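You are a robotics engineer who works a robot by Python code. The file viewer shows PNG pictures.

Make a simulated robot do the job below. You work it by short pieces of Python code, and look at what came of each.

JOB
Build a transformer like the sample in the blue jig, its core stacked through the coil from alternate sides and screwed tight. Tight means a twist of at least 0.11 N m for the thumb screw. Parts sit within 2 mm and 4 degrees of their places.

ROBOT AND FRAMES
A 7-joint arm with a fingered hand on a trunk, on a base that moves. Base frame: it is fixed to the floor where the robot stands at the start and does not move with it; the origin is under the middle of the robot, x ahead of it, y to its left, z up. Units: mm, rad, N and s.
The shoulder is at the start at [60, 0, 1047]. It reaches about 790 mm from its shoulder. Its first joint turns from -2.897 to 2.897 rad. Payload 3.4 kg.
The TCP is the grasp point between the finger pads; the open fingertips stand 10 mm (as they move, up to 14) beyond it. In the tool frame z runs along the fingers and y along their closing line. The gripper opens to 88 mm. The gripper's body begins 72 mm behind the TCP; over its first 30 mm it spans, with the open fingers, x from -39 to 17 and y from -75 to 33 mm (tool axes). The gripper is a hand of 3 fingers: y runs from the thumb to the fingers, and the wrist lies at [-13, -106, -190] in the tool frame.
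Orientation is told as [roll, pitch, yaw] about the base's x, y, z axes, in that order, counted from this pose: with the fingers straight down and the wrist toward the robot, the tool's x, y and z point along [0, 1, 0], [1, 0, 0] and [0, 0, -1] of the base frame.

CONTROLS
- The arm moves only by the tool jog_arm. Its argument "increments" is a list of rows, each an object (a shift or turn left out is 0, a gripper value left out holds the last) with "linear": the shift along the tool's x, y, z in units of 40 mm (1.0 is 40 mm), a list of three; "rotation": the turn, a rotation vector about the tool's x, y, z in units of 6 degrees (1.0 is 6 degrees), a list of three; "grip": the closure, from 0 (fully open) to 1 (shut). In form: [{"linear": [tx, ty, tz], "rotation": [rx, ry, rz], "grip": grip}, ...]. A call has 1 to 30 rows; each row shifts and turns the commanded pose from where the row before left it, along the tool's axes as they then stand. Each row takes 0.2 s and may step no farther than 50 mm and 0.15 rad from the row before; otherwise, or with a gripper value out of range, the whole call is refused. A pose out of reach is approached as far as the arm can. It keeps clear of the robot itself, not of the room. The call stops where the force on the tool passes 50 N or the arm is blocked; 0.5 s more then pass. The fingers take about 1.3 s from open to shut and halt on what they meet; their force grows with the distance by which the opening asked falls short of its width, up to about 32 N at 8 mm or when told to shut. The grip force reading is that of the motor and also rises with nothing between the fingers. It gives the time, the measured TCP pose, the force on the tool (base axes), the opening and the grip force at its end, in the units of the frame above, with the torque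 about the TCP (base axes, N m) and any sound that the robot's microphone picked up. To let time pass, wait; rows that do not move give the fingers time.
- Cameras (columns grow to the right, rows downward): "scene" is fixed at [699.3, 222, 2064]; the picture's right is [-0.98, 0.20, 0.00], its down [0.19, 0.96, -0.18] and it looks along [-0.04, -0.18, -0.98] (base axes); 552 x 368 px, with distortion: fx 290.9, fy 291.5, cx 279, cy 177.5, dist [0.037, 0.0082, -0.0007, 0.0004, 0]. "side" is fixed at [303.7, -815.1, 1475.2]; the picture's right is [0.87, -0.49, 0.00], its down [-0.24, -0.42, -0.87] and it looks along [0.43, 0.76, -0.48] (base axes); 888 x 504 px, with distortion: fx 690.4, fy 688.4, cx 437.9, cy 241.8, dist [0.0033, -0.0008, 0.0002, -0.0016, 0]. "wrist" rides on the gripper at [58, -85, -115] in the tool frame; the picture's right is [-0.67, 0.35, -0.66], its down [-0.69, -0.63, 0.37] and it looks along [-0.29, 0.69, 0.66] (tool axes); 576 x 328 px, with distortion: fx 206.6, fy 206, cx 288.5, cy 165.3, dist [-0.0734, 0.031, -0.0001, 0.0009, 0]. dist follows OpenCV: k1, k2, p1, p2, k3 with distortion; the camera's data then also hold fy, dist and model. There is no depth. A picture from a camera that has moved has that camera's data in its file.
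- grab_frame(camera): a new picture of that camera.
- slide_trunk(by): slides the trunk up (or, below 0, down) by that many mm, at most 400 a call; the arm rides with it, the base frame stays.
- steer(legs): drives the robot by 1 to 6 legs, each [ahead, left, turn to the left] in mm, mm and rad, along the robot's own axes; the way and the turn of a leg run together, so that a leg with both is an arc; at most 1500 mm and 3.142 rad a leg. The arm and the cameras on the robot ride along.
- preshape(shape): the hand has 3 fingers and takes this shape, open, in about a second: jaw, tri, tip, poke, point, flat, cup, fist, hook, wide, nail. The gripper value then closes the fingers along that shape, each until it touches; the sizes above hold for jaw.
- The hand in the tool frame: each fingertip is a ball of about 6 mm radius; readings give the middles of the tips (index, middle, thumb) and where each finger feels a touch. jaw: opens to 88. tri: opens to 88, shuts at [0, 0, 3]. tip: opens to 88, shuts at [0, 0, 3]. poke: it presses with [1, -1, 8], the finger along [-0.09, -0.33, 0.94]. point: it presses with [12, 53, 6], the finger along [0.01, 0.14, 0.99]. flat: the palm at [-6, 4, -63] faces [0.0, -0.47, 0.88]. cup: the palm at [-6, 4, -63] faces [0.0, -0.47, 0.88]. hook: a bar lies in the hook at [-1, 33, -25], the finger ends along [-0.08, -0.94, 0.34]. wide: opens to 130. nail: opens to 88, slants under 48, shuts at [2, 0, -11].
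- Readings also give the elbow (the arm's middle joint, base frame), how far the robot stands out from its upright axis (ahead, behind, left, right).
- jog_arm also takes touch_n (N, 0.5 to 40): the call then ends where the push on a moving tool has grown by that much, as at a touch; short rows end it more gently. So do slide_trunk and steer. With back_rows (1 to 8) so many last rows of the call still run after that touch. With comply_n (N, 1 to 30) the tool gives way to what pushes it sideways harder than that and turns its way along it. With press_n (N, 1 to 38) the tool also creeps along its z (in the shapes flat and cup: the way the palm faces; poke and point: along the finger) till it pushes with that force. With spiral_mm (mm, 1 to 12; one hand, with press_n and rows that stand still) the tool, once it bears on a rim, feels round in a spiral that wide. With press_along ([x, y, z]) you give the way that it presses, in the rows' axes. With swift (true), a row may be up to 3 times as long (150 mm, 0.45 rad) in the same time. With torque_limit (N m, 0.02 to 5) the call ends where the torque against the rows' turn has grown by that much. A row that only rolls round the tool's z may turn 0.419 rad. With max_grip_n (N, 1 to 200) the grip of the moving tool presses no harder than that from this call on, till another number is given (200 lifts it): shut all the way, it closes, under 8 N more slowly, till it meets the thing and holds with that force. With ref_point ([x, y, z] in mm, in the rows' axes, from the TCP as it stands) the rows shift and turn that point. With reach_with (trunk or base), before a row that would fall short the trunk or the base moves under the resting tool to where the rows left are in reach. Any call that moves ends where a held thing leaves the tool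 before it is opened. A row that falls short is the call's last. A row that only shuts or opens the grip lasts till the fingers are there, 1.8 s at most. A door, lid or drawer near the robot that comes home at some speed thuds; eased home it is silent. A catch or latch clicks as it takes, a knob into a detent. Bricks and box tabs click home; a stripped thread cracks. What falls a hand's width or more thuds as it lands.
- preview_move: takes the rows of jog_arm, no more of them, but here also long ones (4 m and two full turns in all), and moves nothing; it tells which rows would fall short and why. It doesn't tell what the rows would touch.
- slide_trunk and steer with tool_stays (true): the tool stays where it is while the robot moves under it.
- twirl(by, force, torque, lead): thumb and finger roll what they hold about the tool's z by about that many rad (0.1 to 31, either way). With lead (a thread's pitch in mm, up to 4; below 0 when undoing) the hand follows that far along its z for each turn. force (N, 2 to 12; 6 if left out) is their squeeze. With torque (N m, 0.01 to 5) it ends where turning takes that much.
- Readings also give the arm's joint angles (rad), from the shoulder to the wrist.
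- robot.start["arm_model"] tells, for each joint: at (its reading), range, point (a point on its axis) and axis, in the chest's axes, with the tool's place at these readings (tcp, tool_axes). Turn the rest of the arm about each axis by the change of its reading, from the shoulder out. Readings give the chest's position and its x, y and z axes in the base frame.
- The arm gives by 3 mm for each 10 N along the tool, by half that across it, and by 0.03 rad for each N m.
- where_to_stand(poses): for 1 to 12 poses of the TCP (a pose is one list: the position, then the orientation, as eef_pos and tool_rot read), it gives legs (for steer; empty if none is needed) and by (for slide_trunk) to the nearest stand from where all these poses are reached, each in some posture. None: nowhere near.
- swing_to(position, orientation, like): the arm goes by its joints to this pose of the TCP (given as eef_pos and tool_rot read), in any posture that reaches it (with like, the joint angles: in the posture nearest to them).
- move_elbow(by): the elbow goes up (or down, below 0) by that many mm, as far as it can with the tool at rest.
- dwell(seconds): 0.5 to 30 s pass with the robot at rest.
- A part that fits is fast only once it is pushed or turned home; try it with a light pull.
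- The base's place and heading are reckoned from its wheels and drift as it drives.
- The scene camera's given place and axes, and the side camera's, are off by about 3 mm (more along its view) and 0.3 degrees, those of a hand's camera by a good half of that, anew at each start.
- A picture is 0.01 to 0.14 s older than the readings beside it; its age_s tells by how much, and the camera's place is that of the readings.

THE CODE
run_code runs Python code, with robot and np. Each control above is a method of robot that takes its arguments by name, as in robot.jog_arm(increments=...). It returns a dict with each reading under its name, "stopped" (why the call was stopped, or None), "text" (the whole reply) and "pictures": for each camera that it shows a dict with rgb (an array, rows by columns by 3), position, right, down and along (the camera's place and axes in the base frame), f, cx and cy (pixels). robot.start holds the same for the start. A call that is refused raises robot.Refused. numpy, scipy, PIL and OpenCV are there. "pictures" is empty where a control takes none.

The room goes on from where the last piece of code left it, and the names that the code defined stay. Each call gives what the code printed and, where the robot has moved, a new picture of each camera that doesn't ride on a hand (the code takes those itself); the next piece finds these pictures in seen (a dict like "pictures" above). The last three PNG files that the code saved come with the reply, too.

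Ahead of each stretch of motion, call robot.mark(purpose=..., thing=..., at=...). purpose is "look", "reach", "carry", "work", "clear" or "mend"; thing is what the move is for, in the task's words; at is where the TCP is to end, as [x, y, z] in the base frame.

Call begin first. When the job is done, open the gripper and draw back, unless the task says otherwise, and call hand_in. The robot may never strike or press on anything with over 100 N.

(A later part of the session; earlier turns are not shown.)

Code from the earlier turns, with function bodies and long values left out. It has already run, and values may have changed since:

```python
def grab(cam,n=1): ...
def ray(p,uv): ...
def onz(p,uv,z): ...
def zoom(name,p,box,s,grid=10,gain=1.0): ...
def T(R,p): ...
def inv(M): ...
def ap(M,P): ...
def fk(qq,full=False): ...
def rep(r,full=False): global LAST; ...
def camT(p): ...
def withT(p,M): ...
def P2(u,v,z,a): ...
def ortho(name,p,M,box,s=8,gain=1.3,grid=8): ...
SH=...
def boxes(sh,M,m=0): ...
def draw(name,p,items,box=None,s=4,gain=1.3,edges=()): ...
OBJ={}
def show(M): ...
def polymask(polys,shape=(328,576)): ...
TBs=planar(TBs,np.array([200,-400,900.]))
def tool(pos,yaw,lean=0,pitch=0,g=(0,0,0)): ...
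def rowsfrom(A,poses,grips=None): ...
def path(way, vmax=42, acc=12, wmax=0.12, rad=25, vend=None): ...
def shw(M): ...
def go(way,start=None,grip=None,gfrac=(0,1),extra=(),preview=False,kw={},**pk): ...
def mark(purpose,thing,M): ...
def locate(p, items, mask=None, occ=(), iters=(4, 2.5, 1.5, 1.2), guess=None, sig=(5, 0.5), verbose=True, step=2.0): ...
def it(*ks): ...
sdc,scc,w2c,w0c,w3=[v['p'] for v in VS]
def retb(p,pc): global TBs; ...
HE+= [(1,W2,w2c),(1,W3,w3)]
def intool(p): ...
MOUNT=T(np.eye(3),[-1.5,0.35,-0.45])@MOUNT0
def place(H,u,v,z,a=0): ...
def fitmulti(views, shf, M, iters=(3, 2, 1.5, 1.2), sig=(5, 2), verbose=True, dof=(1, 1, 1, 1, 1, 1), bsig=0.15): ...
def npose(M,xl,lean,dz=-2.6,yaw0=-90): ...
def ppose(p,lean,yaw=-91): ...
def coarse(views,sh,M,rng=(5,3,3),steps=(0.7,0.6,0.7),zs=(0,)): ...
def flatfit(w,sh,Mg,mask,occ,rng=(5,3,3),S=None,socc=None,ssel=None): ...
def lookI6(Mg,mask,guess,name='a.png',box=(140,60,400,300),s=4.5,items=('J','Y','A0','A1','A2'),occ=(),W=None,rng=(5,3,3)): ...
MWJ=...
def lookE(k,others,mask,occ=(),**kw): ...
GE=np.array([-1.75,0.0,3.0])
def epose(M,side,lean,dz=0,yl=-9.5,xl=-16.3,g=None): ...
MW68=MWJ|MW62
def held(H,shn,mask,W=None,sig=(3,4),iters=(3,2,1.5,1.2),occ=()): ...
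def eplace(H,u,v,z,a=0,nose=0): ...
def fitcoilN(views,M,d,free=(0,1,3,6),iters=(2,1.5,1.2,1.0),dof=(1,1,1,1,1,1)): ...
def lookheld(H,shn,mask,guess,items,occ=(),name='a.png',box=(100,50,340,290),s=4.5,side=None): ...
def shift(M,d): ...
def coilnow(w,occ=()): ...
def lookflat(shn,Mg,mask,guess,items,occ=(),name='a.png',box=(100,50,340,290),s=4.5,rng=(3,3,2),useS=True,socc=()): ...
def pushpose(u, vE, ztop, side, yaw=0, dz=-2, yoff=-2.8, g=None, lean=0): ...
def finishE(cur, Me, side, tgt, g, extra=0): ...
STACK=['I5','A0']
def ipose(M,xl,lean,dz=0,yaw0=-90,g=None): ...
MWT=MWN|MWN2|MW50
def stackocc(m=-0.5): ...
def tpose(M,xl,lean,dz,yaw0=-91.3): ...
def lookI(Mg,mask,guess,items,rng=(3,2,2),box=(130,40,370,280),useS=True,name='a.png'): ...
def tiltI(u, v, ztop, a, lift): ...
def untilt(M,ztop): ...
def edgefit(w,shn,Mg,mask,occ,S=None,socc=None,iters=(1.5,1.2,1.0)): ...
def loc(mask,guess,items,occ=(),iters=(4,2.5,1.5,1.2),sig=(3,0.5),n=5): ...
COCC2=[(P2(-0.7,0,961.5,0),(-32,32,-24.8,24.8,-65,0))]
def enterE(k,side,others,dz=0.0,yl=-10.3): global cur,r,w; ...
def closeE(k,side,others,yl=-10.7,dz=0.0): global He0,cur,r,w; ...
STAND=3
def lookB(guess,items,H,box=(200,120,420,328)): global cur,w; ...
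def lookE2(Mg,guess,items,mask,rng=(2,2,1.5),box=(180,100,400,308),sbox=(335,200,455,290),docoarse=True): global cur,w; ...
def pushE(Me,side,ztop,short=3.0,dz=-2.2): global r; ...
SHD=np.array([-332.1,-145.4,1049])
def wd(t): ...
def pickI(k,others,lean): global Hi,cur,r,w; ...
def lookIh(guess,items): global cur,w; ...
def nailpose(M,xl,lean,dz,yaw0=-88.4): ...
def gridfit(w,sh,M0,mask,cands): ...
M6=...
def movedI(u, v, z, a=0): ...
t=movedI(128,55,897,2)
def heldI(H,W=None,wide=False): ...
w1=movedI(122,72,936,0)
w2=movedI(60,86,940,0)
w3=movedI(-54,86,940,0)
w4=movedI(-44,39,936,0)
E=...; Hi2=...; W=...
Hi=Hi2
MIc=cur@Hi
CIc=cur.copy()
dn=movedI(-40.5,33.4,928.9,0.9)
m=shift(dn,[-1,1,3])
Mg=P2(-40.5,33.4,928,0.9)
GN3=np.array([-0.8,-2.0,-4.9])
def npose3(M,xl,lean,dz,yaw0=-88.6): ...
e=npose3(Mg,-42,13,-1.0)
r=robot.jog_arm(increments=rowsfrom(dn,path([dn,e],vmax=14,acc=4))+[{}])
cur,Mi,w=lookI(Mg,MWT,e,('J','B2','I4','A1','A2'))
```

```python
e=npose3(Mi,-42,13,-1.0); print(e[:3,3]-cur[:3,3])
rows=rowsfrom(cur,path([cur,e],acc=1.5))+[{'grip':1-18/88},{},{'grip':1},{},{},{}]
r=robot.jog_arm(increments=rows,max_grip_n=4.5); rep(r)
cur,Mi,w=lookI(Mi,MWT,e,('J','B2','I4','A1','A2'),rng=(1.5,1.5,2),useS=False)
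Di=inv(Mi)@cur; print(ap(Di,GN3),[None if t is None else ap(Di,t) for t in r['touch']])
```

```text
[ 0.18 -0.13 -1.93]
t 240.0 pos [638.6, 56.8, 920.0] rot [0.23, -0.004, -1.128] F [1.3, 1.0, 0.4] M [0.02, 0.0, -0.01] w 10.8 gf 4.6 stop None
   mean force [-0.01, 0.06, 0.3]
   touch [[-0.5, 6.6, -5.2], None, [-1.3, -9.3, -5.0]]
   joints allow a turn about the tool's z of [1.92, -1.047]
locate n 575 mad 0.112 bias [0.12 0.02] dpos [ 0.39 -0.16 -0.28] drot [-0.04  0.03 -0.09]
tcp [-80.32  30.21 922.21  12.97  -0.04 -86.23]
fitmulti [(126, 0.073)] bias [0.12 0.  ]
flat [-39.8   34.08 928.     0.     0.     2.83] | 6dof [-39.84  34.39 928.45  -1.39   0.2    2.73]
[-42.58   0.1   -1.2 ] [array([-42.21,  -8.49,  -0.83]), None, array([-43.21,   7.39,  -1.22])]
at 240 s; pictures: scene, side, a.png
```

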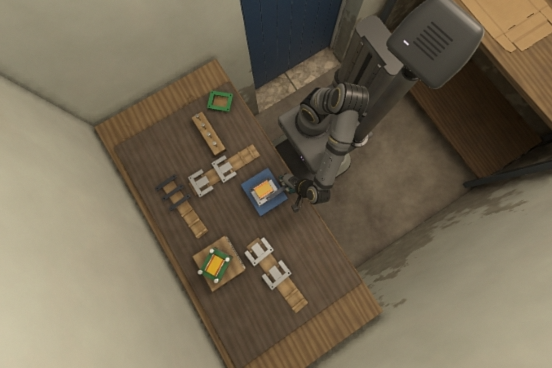

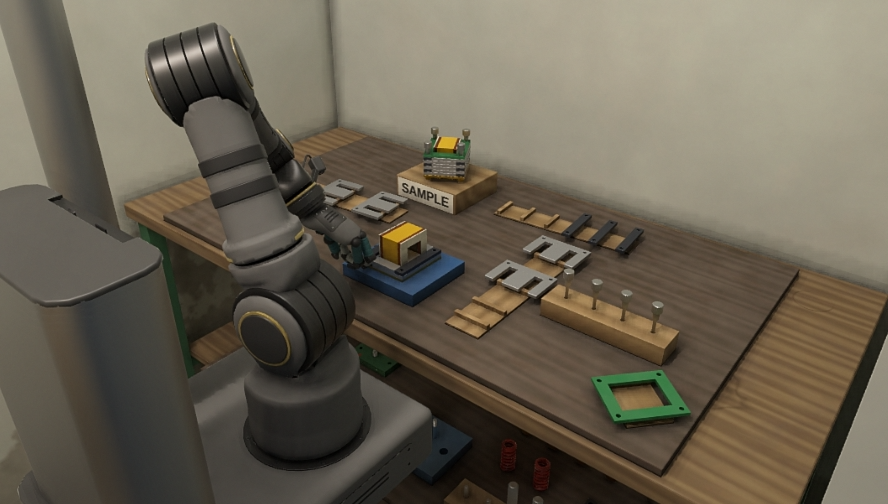

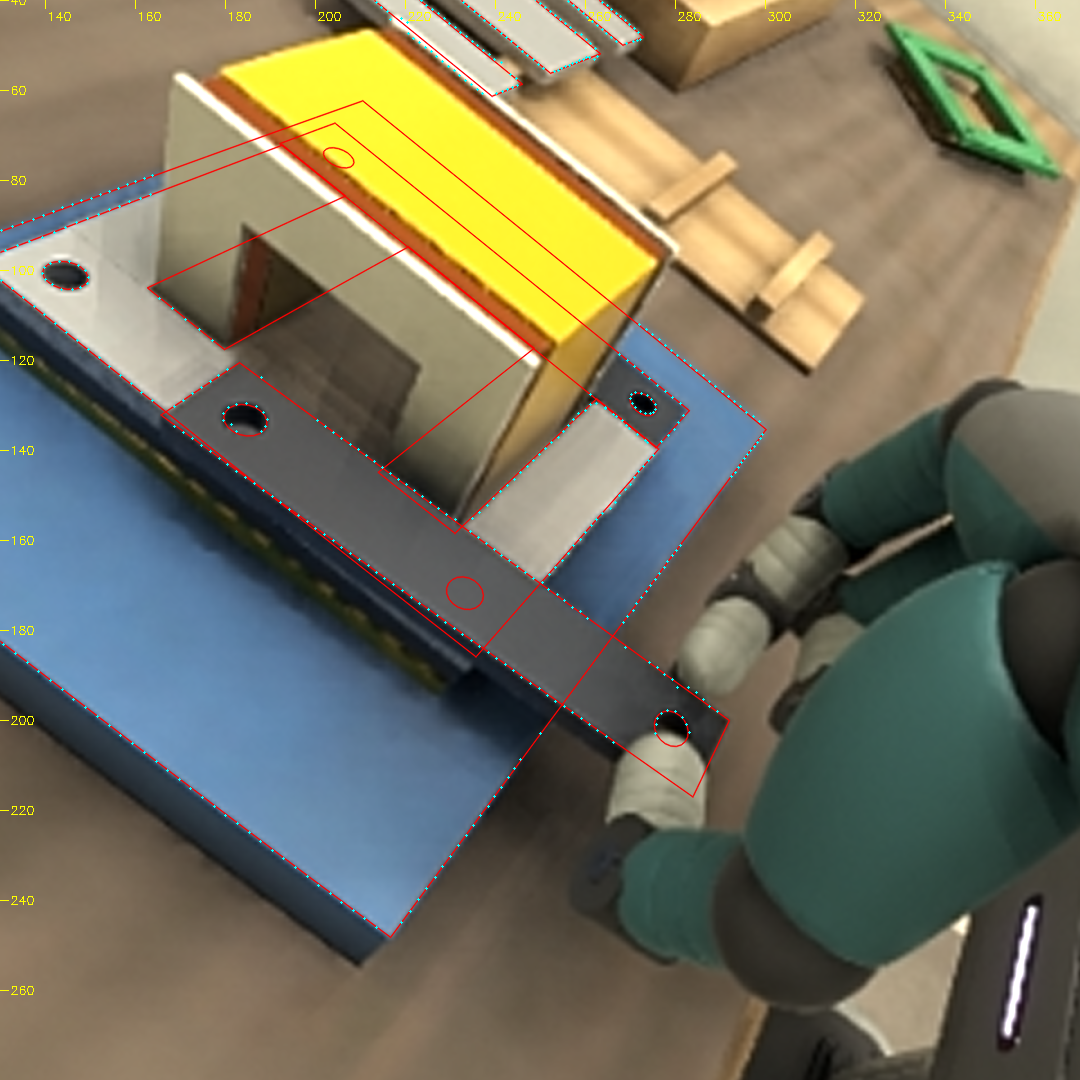

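```python
Hi=inv(cur)@Mi
s1=place(Hi,-26,33.4,928,1.2); s2=place(Hi,-7,32.5,928,0.1)
tI=P2(-0.5,32.15,928,0); mark('carry','I plate',tI@inv(Hi))
r=go([s1,s2],start=cur,vmax=6,acc=2,rad=4,extra=[{}])
cur,Mi,w=lookI(P2(-7,32.5,928,0.1),MWT,s2,('J','B2','I4','A1','A2'),rng=(2.5,2,2.5),useS=False)
print(ap(inv(Mi)@cur,GN3))
```

```text
t 242.1 pos [668.0, 69.0, 921.9] rot [0.229, -0.005, -1.174] F [-0.1, -0.5, 0.4] M [0.03, -0.02, -0.01] w 10.8 gf 4.5 stop None
   touch [[-0.9, 6.8, -5.9], None, [-1.6, -9.9, -5.6]]
   joints allow a turn about the tool's z of [1.745, -1.222]
  now [-48.11  30.72 922.91  12.92  -0.13 -88.85] err [-0.45  0.16  0.71] q [-1.67  0.44 -0.89  2.01 -0.28  1.19  2.55] tips [[2.3, 10.6, -9.5], [-7.4, -2.8, -46.4], [2.0, -13.6, -11.2]]
locate n 491 mad 0.078 bias [ 0.17 -0.01] dpos [ 0.21  1.21 -0.86] drot [-0.25  0.06  0.03]
tcp [-47.53  31.2  921.76  12.91  -0.3  -88.93]
fitmulti [(136, 0.059)] bias [ 0.05 -0.11]
flat [ -7.47  34.79 928.     0.     0.     1.9 ] | 6dof [ -7.13  34.51 927.58  -1.39   0.35   1.67]
[-42.    -0.21  -1.65]
at 242 s; pictures: scene, side, a.png
```

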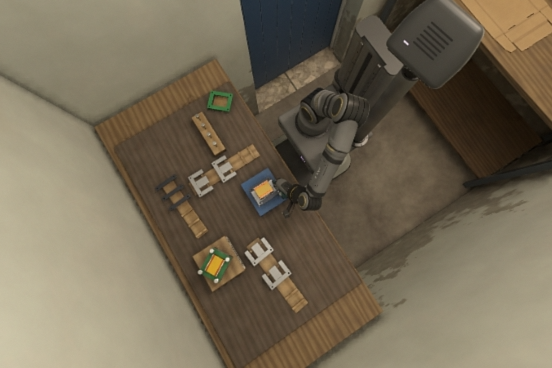

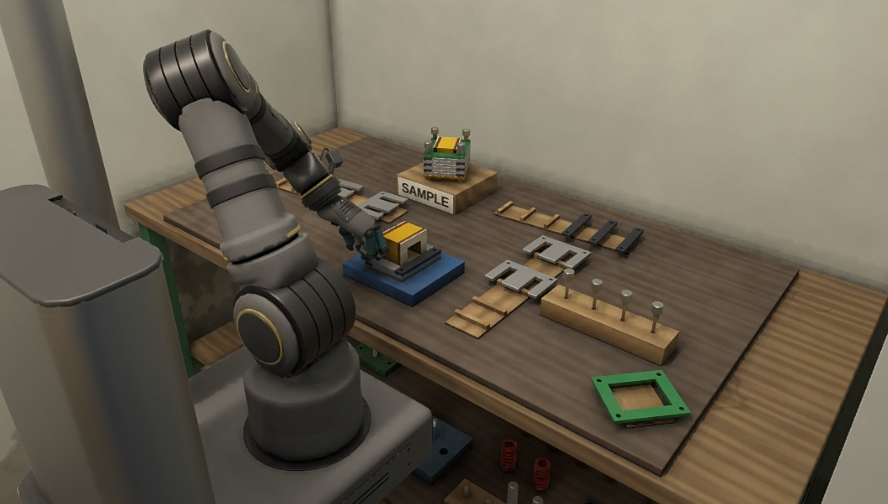

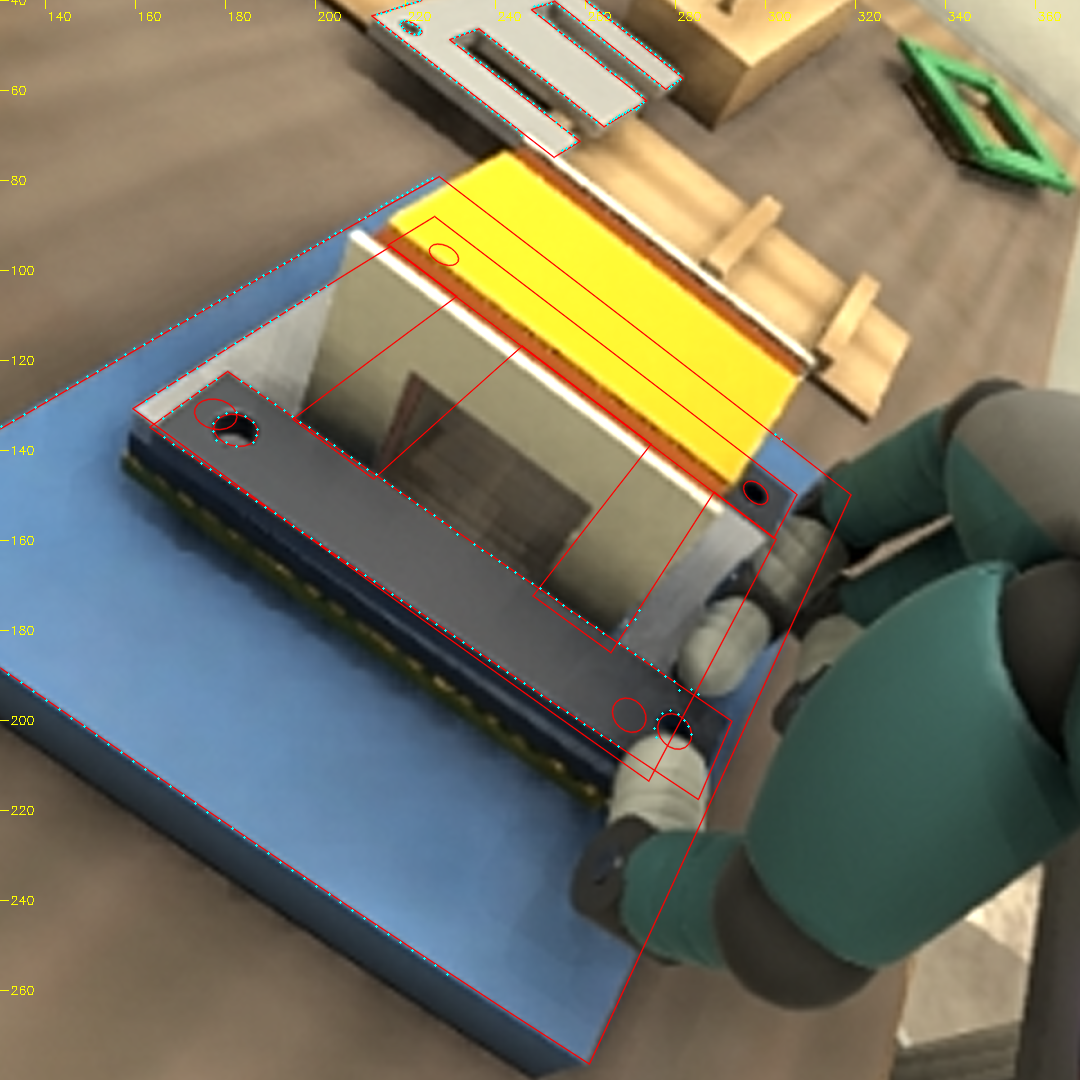

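```python
def pinchmove(Mi,u,vnear,yaw,xl=-42):
    # put the plate's point xl at (u+xl, vnear) with this yaw
    return P2(u+xl,vnear,Mi[2,3],yaw)@T(np.eye(3),[-xl,0,0])@inv(Mi)@cur
tg=pinchmove(Mi,-2.0,32.1,-0.9); m=pinchmove(Mi,-5.5,32.3,-0.5)
r=go([m,tg],start=cur,acc=1.0,rad=1,extra=[{}])
cur,Mi,w=lookI(P2(-2,32.4,928,0),MWT,tg,('J','B2','I4','A1','A2'),rng=(2,2,2),useS=False)
print(ap(inv(Mi)@cur,GN3))
```

```text
t 244.3 pos [673.9, 69.5, 921.2] rot [0.227, -0.006, -1.215] F [0.2, -0.9, 0.1] M [-0.02, -0.02, 0.04] w 10.6 gf 4.5 stop None
   touch [[-1.0, 7.4, -5.2], None, [-1.6, -8.5, -5.3]]
   joints allow a turn about the tool's z of [1.745, -1.396]
  now [-42.26  29.86 921.53  12.88  -0.16 -91.3 ] err [-0.07  0.05 -0.24] q [-1.64  0.47 -0.89  1.98 -0.26  1.21  2.55] tips [[2.2, 10.9, -10.4], [-8.6, -2.1, -47.1], [2.4, -14.4, -11.9]]
locate n 480 mad 0.071 bias [0.16 0.01] dpos [-1.08  0.04  0.03] drot [-0.05 -0.02  0.49]
tcp [-42.5   29.47 921.85  12.93  -0.35 -91.24]
fitmulti [(97, 0.082)] bias [-0.1   0.04]
flat [ -2.52  31.51 928.     0.     0.     0.04] | 6dof [ -2.07  31.39 927.85   0.14   1.18  -0.77]
[-41.81   0.06  -1.56]
at 244 s; pictures: scene, side, a.png
```

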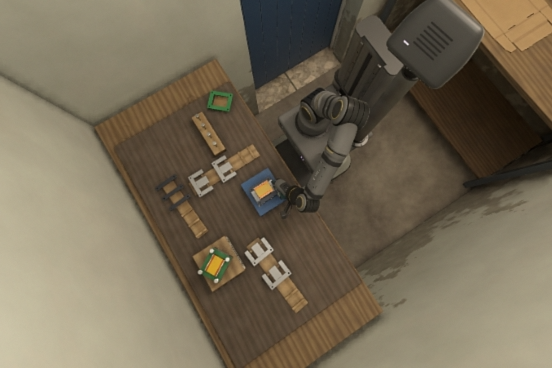

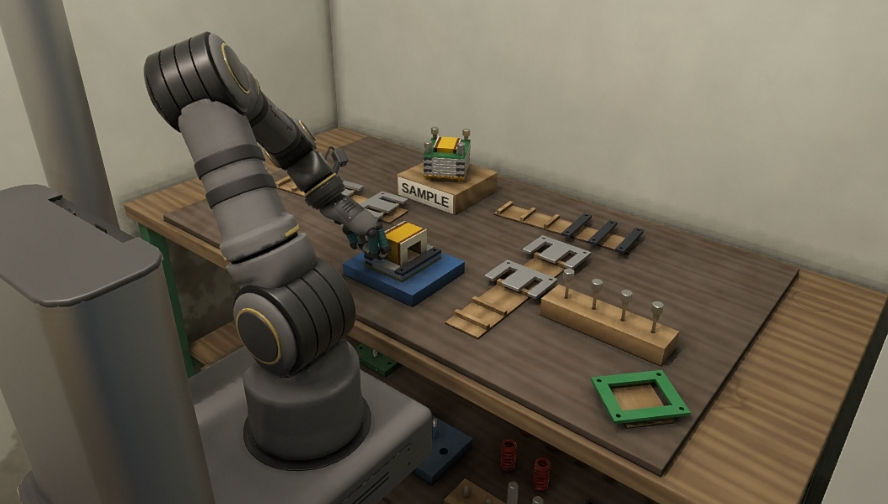

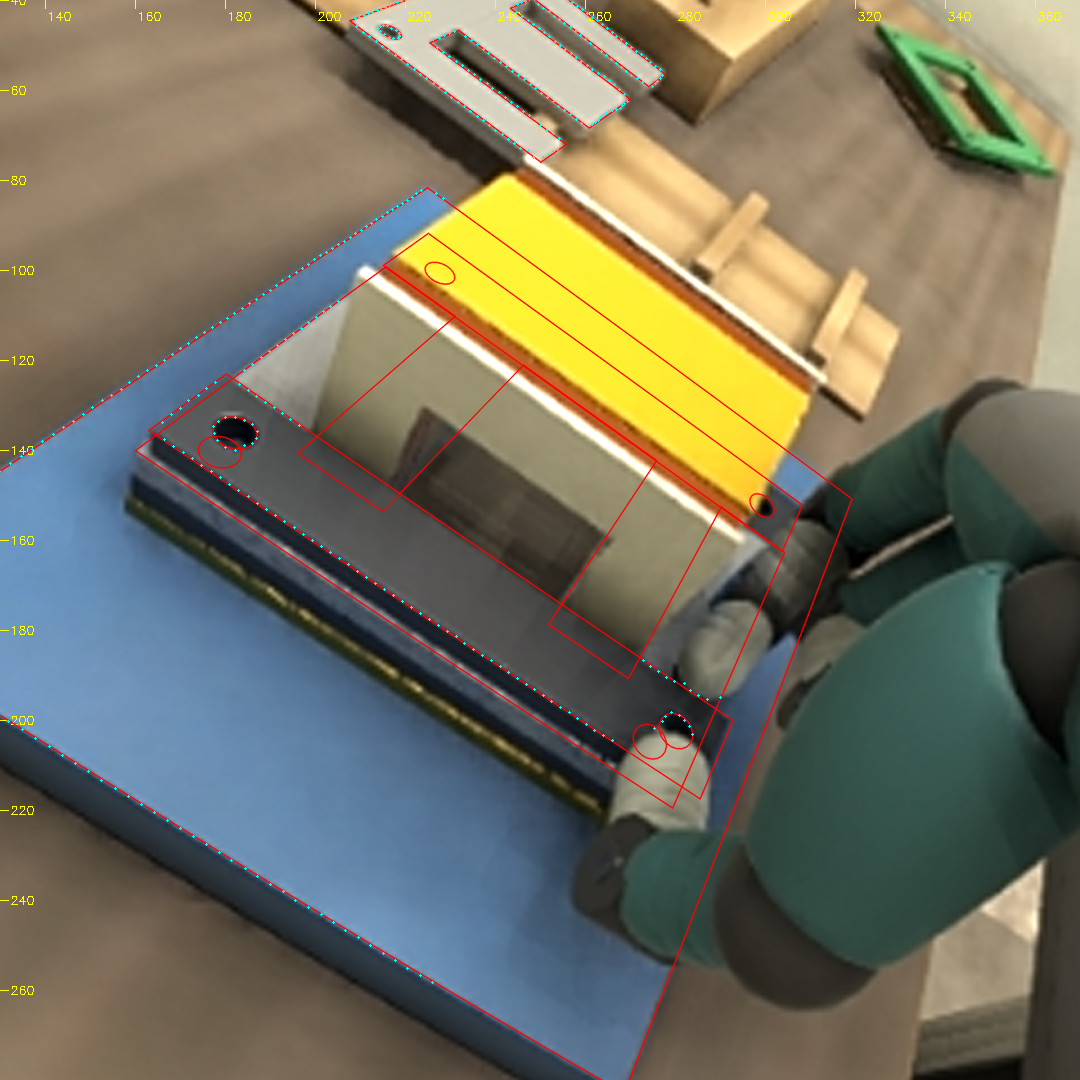

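```python
tg=pinchmove(Mi,-0.5,31.9,0.1)
r=go([tg],start=cur,acc=0.8,extra=[{}])
cur,Mi,w=lookI(P2(-0.5,31.8,928,0),MWT,tg,('J','B2','I4','A1','A2'),rng=(1.4,1,1),useS=False,name=None)
if abs(Mi[0,3]+0.55)<0.45:
    mark('clear','I plate',shift(cur,[-10,0,30]))
    r=robot.jog_arm(increments=[{'grip':1-24/88},{},{}]); rep(r)
    cur,Mi,w=lookI(Mi,MWT,cur,('J','B2','I4','A1','A2'),rng=(1,1,1),useS=False)
```

```text
t 245.2 pos [675.6, 70.7, 920.7] rot [0.227, -0.006, -1.215] F [0.0, 0.3, 0.3] M [-0.02, 0.03, 0.03] w 10.6 gf 5.1 stop None
   touch [[-0.7, 6.6, -5.0], None, [-0.6, -8.7, -5.2]]
   joints allow a turn about the tool's z of [1.745, -1.396]
  now [-40.8   29.51 923.03  12.93  -0.29 -91.21] err [-0.32 -0.38  1.17] q [-1.63  0.48 -0.89  1.97 -0.25  1.21  2.54] tips [[2.2, 10.9, -10.4], [-8.6, -2.1, -47.1], [2.4, -14.4, -11.9]]
locate n 485 mad 0.067 bias [ 0.15 -0.02] dpos [0.17 0.37 0.3 ] drot [ 0.05  0.04 -0.07]
tcp [-40.48  30.4  922.1   12.89  -0.3  -91.25]
fitmulti [(114, 0.063)] bias [-0.14  0.08]
flat [ -0.29  31.81 928.     0.     0.    -0.67] | 6dof [ -0.3   32.01 928.27   1.02   0.4   -0.98]
t 246.8 pos [675.6, 70.8, 920.6] rot [0.227, -0.006, -1.215] F [-0.1, 0.1, -0.2] M [0.01, -0.03, 0.02] w 24.5 gf 0.1 stop None
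   mean force [-0.17, -0.07, -0.05]
   joints allow a turn about the tool's z of [1.745, -1.396]
locate n 486 mad 0.071 bias [ 0.15 -0.  ] dpos [-0.    0.06 -0.03] drot [ 0.02 -0.03 -0.  ]
tcp [-40.44  30.5  922.03  12.92  -0.28 -91.25]
fitmulti [(121, 0.058)] bias [-0.16  0.02]
flat [ -0.25  31.87 928.     0.     0.    -0.79] | 6dof [ -0.32  31.89 928.02   0.82  -0.05  -0.75]
at 247 s; pictures: scene, side, a.png
```

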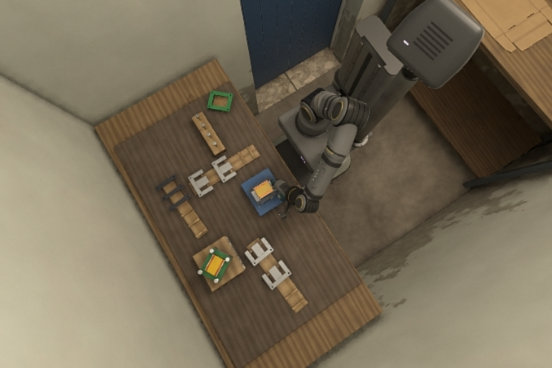

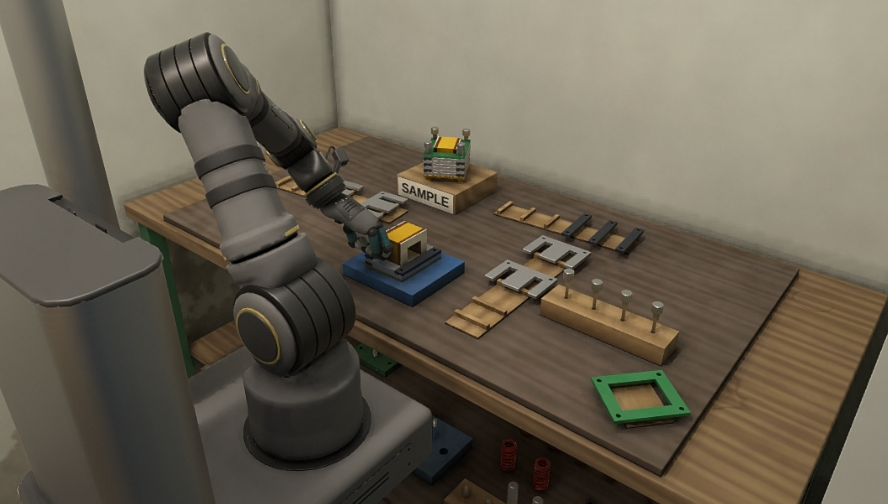

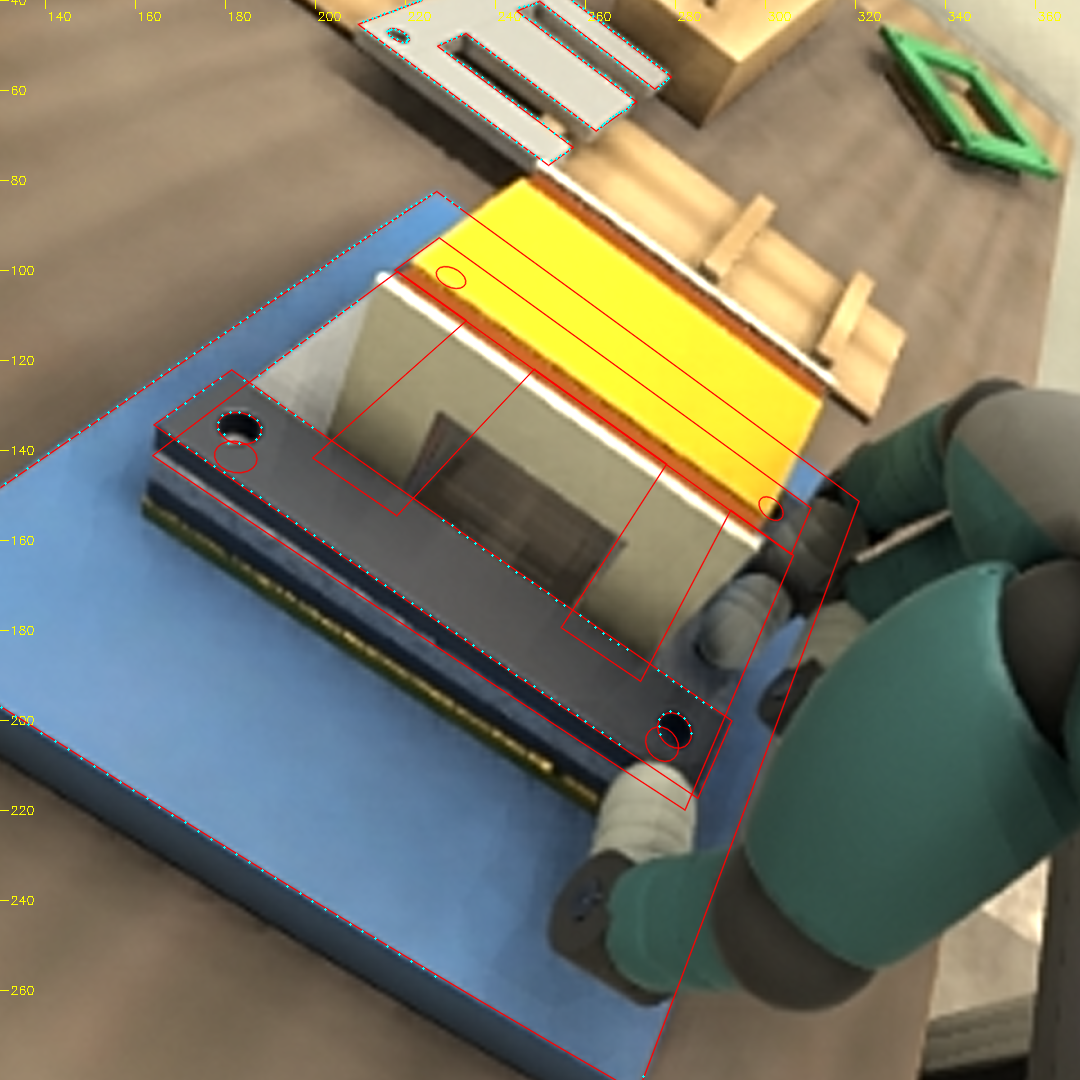

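```python
OBJ['I3']=('I',Mi); STACK.append('I3')
hov=epose(OBJ['A1'][1],1,8,20,yl=-10.3,xl=-16.4); hi=shift(hov,[0,0,50])
u1=shift(cur,[-7,0,25]); u2=tool([-45,15,1000],-80,9); u3=tool([45,-95,998],10,4)
mark('reach','E plate',epose(OBJ['A1'][1],1,8,0,yl=-10.3,xl=-16.4))
go([u1,u2,u3,hi],start=cur,vmax=46,wmax=0.145,acc=11,preview=True)
```

```text
27 every row is in reach
fingertips at the last pose, as now bent (base frame): [[869.0, -66.0, 978.0], [889.0, -81.0, 1007.0], [881.0, -101.0, 981.0]]
at 247 s; pictures: scene, side
```

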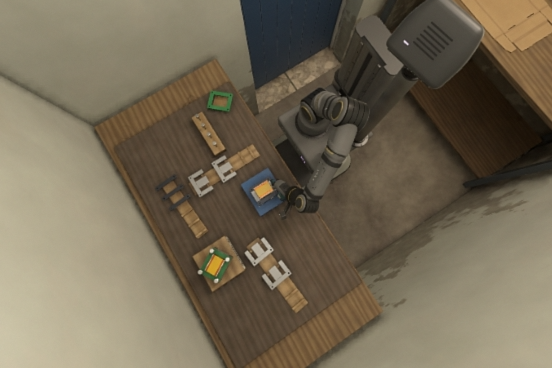

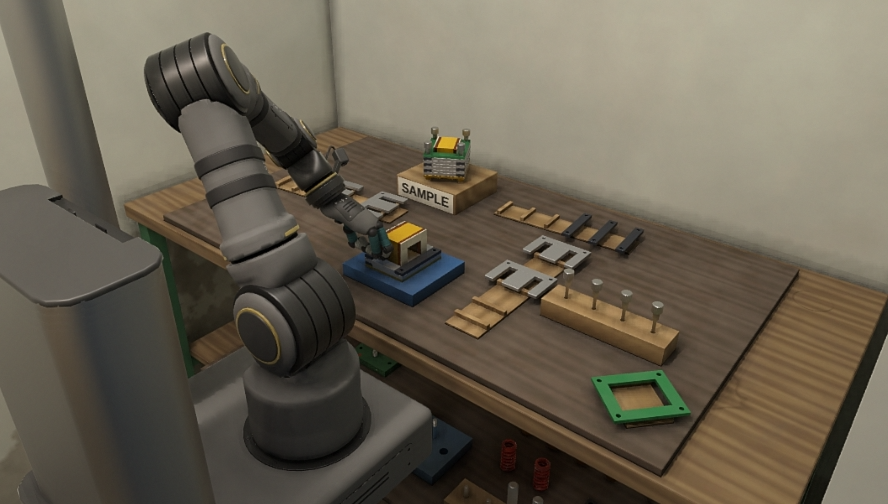

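```python
S=withT(grab('side',6),camT(sdc))
ortho('a.png',S,P2(0,0,913,0),(20,-440,130,-200),4.5,grid=10)
zoom('b.png',S,(520,255,700,375),6.5,grid=20)
```

```text
at 247 s; pictures: a.png, b.png
```

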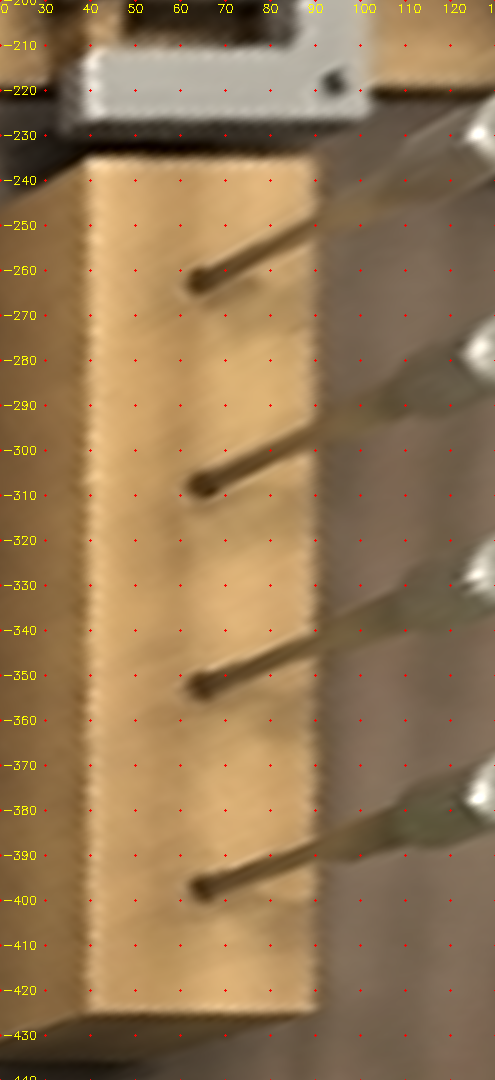

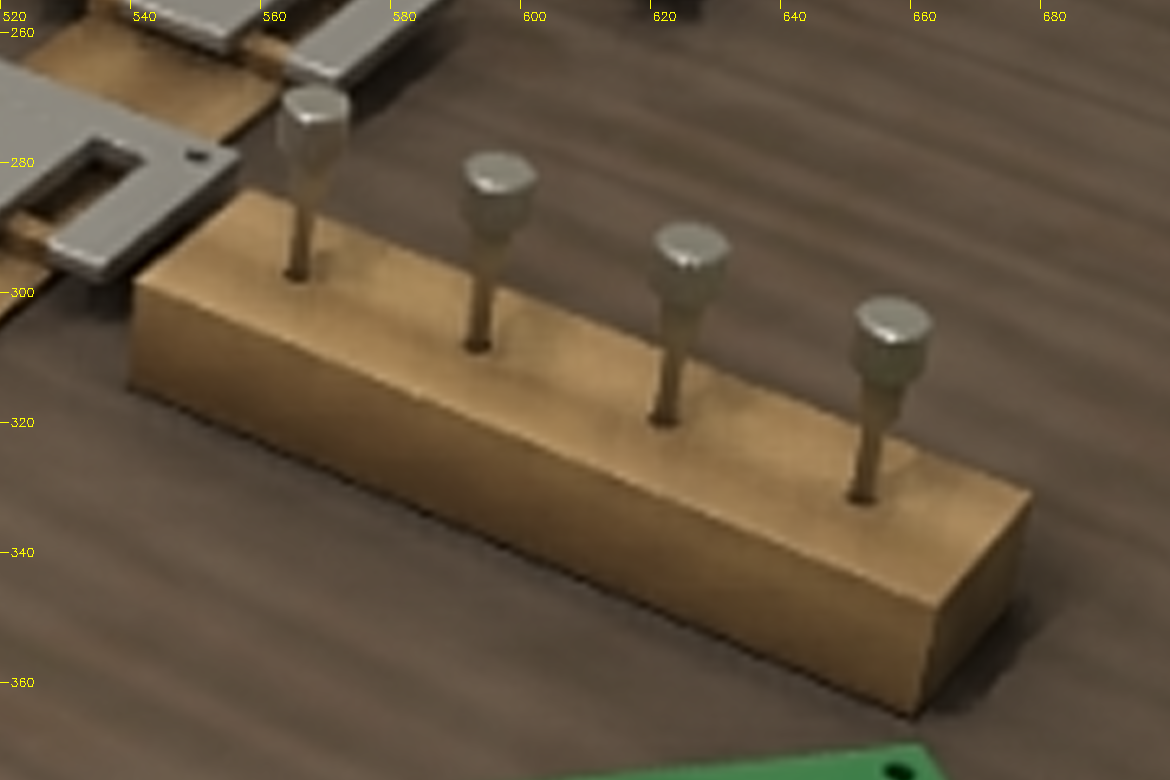

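```python
hov=epose(OBJ['A1'][1],1,8,30,yl=-10.3,xl=-16.0); hi=shift(hov,[0,0,50])
r=go([u1,u2,u3,hi],start=cur,vmax=46,wmax=0.145,acc=11)
r=robot.preshape(shape='jaw'); rep(r)
r=robot.slide_trunk(by=-50); rep(r); print(r['chest position'],r['trunk travel left (down, up)'])
SHD[2]-=50
w,cur=lookE('A1',('A2','J'),MWJ,occ=stackocc(),box=(160,100,400,328),s=4.3)
```

```text
t 253.0 pos [874.2, -81.8, 978.1] rot [0.137, -0.006, 1.942] F [-0.6, -0.2, 0.3] M [-0.03, 0.0, 0.0] w 24.5 gf 0.0 stop None
   joints allow a turn about the tool's z of [3.84, -0.698]
  now [  88.38 -185.12  979.46    7.73   -0.13   89.58] err [-0.15  0.01 -1.74] q [-2.1  -1.22 -1.62  1.29 -0.56  1.57 -1.25] tips [[0.3, 17.9, -10.5], [-7.7, -3.5, -39.8], [1.8, -18.4, -12.6]]
t 253.9 pos [874.1, -81.8, 978.1] rot [0.137, -0.006, 1.942] F [1.0, 0.6, 0.5] M [0.03, -0.02, -0.02] w 79.7 gf 0.1 stop None
t 255.2 pos [875.4, -81.9, 928.1] rot [0.137, -0.006, 1.942] F [-0.3, 0.4, -0.6] M [0.02, 0.01, 0.03] w 83.1 gf 0.1 stop None
[410.4, -221.3, 995.8] [-469.0, 121.0]
locate n 541 mad 0.096 bias [-0.05  0.1 ] dpos [ 1.07  2.07 -0.61] drot [ 0.11 -0.16 -0.09]
fit n 192 mad 0.134 bias [-0.1   0.01] sd [   0.03    0.07 1000.    570.    570.      0.09]
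A1 moved [ 0.09 -0.13  0.    0.    0.    0.11] tcp [  89.19 -184.26  929.4     7.76   -0.18   89.52]
at 255 s; pictures: scene, side, a.png
```

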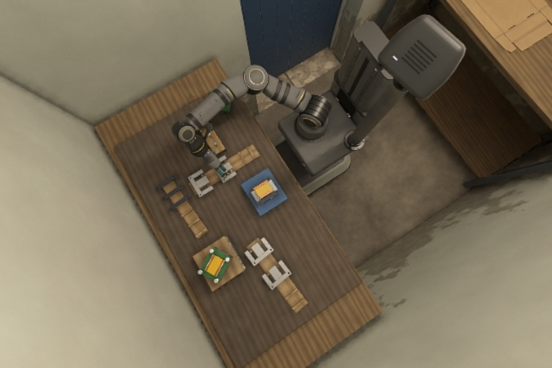

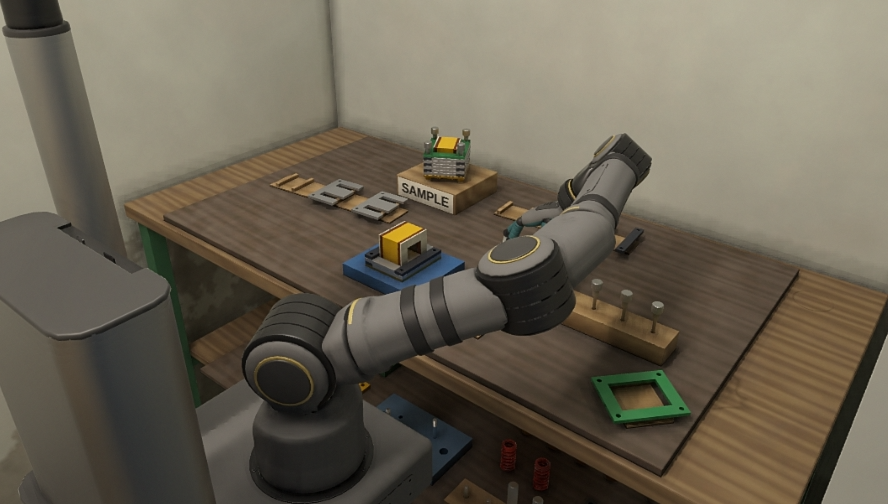

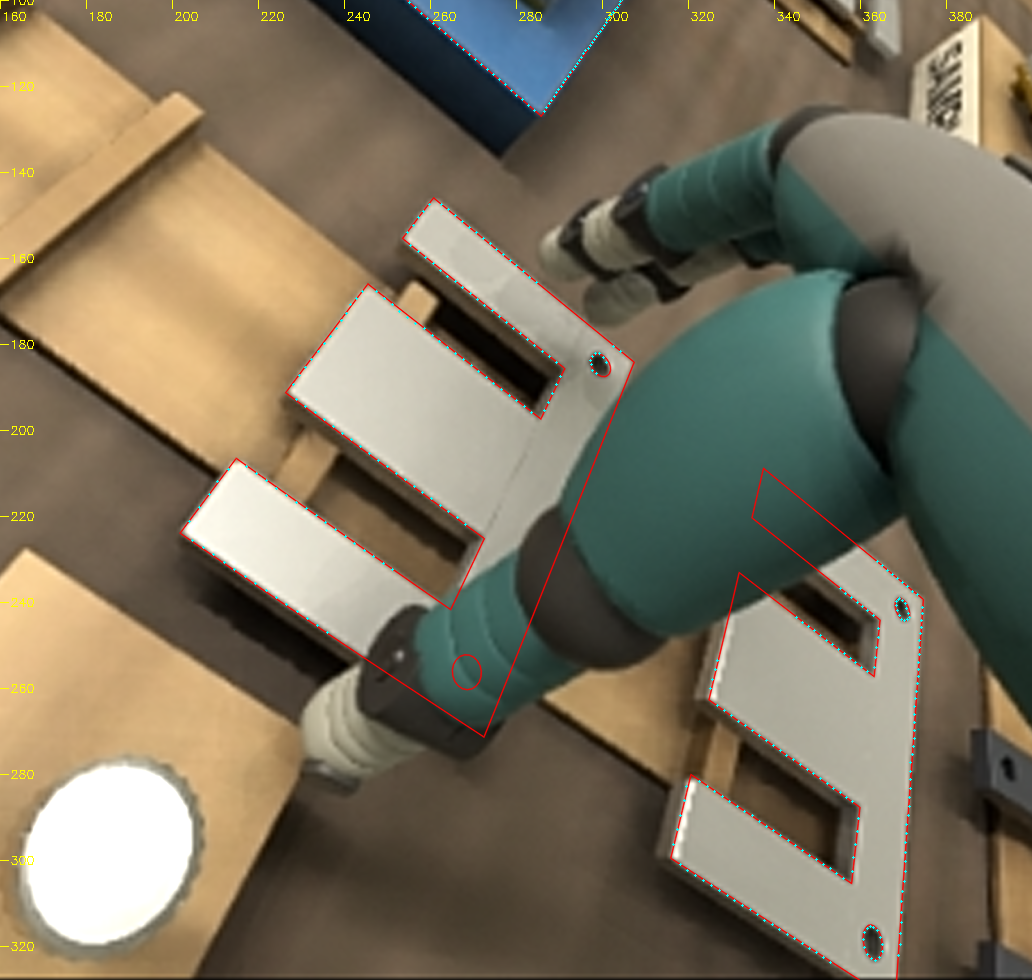

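```python
print(onz(w,np.array([[165.8,227.5],[229.5,268.5],[205.5,327.5],[231,283.5]]),913))
print('elbow',ap(inv(TBs),np.array(r['elbow'])))
def links(r):
    qq=np.array(r['joint angles']); Tt,Pp=fk(qq,True); C=T(np.array(r['chest axes']).T,r['chest position']); return ap(inv(TBs)@C,Pp)
print(links(r))
wt=intool(HE[[i for i in range(len(HE)) if HE[i][0]==2][-1]][1])
# thumb IP joint at jaw 68: ray through its middle, 20 mm from the tip
for px in ([258,253],[256,251]):
    d=ray(wt,np.array([px],float))[0]; C=wt['position']
    for L in (100,105,110,115,120): print(px,L,C+d/np.linalg.norm(d)*L, np.linalg.norm(C+d/np.linalg.norm(d)*L-[0,-39.8,3]).round(1))
```

```text
[[  39.55 -234.78  913.  ]
 [  85.63 -234.47  913.  ]
 [  89.7  -265.51  913.  ]
 [  91.07 -241.21  913.  ]]
elbow [-180.98 -335.9  1087.04]
[[-332.53 -140.53  841.74]
 [-332.51 -140.53  995.34]
 [-295.96 -203.74 1023.  ]
 [-180.88 -334.78 1086.02]
 [ -77.43 -342.   1103.34]
 [ 127.22 -290.84 1114.41]
 [ 119.88 -248.29 1059.23]]
[258, 253] 100 [ 13.23 -51.07 -32.41] 39.4
[258, 253] 105 [ 11.05 -49.38 -28.25] 34.5
[258, 253] 110 [  8.86 -47.68 -24.08] 29.6
[258, 253] 115 [  6.68 -45.99 -19.91] 24.7
[258, 253] 120 [  4.5  -44.3  -15.75] 19.8
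[256, 251] 100 [ 14.35 -50.73 -31.97] 39.4
[256, 251] 105 [ 12.22 -49.02 -27.78] 34.4
[256, 251] 110 [ 10.1  -47.31 -23.6 ] 29.4
[256, 251] 115 [  7.97 -45.6  -19.41] 24.5
[256, 251] 120 [  5.84 -43.89 -15.22] 19.6
at 255 s; pictures: none, as the robot has not moved
```

```python
Me=OBJ['A1'][1]
p0=epose(Me,1,8,16,yl=-10.3,xl=-15.6)
ps=path([cur,p0],acc=2.0)
r=robot.jog_arm(increments=rowsfrom(cur,ps,[1-66.5/88]*len(ps))+[{},{}]); rep(r)
MWA=MW68|polymask([[(150,255),(215,255),(215,328),(150,328)]])
w,cur=lookE('A1',('A2','J'),MWA,occ=stackocc(),box=(160,100,400,328),s=4.3)
Me=OBJ['A1'][1]; D=inv(Me)@cur; print(ap(D,GE),ap(D,np.array(r['fingertips'])))
```

```text
t 256.8 pos [875.0, -82.7, 917.0] rot [0.142, 0.005, 1.95] F [0.2, -0.1, -0.4] M [-0.03, 0.0, 0.0] w 68.2 gf 0.0 stop None
   mean force [0.04, 0.11, -0.49]
   joints allow a turn about the tool's z of [3.84, -0.698]
locate n 486 mad 0.114 bias [-0.07  0.06] dpos [-1.47 -0.61  0.15] drot [ 0.09 -0.1   0.07]
fit n 168 mad 0.128 bias [-0.12  0.07] sd [   0.03    0.06 1000.    570.    570.      0.09]
A1 moved [-0.02 -0.19  0.    0.    0.   -0.03] tcp [  89.   -184.12  917.6     8.12    0.2    90.13]
[-15.08 -10.42  13.4 ] [[ 23.41  -3.56  13.53]
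 [ 23.73 -16.66  11.25]
 [-53.98  -9.08  13.14]]
at 257 s; pictures: scene, side, a.png
```

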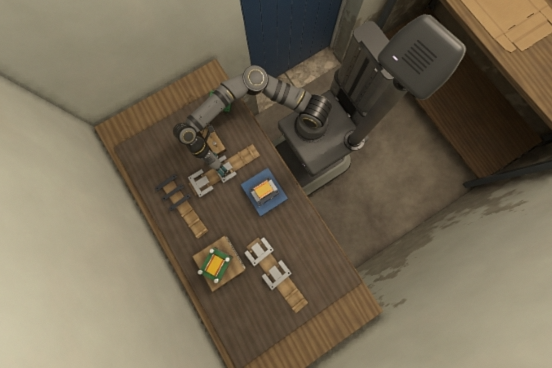

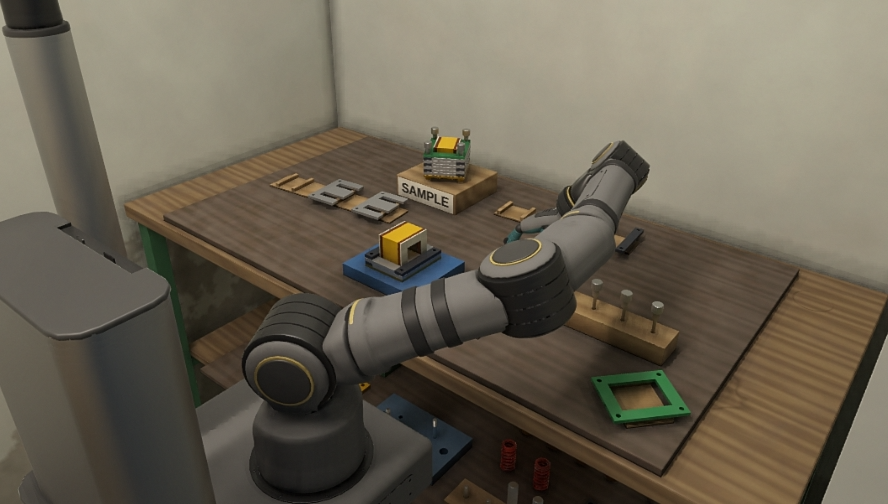

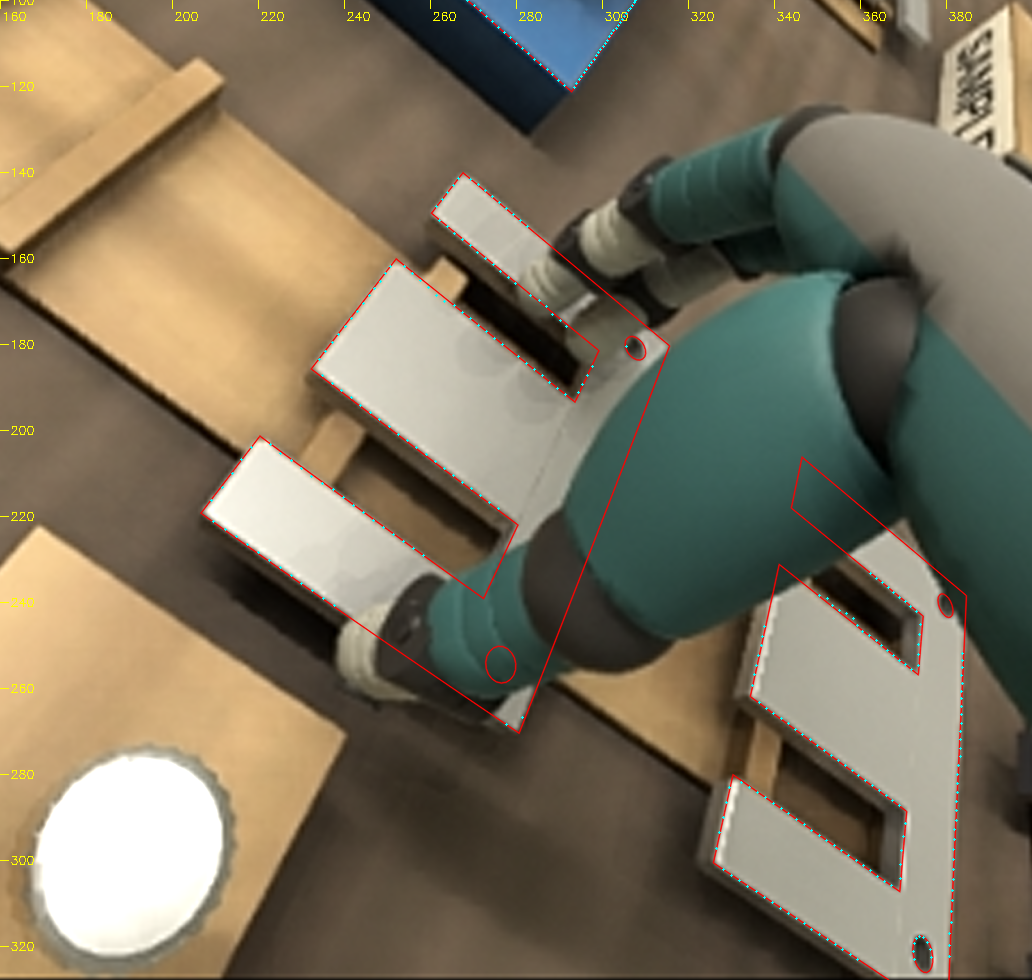

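```python
P1=epose(Me,1,8,5.5,yl=-10.3,xl=-15.2); P2_=epose(Me,1,8,3.3,yl=-10.3,xl=-12.7); P3=epose(Me,1,8,0.2,yl=-10.3,xl=-10.6)
ps=path([cur,P1],acc=2.0)+path([P1,P2_],acc=1.2)+path([P2_,P3],acc=1.2)
mark('reach','E plate',P3)
r=robot.jog_arm(increments=rowsfrom(cur,ps)+[{}],touch_n=5); rep(r)
cur,w,Es=loc(MWA,P3,('A2','J'),iters=(3,2,1.2),sig=(1.5,0.3))
M,E=flatfit(w,SH['E'],shift(Me,[0,4.5,0]),MWA,(),(2,2,2)); OBJ['A1']=('E',M)
D=inv(M)@cur; print(ap(D,GE),ap(D,np.array(r['fingertips'])))
draw('a.png',w,it('A1','A2'),(160,100,400,328),4.3,edges=Es+E)
```

```text
t 259.7 pos [872.7, -80.8, 902.2] rot [0.142, -0.002, 1.951] F [0.0, -1.9, 0.5] M [0.04, 0.02, -0.03] w 67.8 gf 0.0 stop stopped in row 12: the force on the tool changed by as much as was asked; the commanded pose now lies on the row's line, as far along as the tool got
   touch [None, [-9.8, 47.1, 2.1], None]
   joints allow a turn about the tool's z of [3.316, -0.698]
   stopped in row 12 the force on the tool changed by as much as was asked; the commanded pose now lies on the row's line, as far along as the tool got
locate n 337 mad 0.056 bias [0.02 0.04] dpos [ 0.34 -2.49  2.66] drot [-0.03  0.16  0.08]
tcp [  88.74 -182.14  903.9     8.16    0.03   90.09]
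fitmulti [(144, 0.096)] bias [-0.14  0.  ]
flat [  80.29 -167.92  900.98    0.      0.     90.5 ] | 6dof [  80.33 -167.67  900.62    0.21   -0.27   90.62]
[-14.3   -9.64  -0.3 ] [[ 24.25  -3.13  -0.05]
 [ 23.85 -17.44  -0.99]
 [-54.89  -8.15   0.2 ]]
at 260 s; pictures: scene, side, a.png
```

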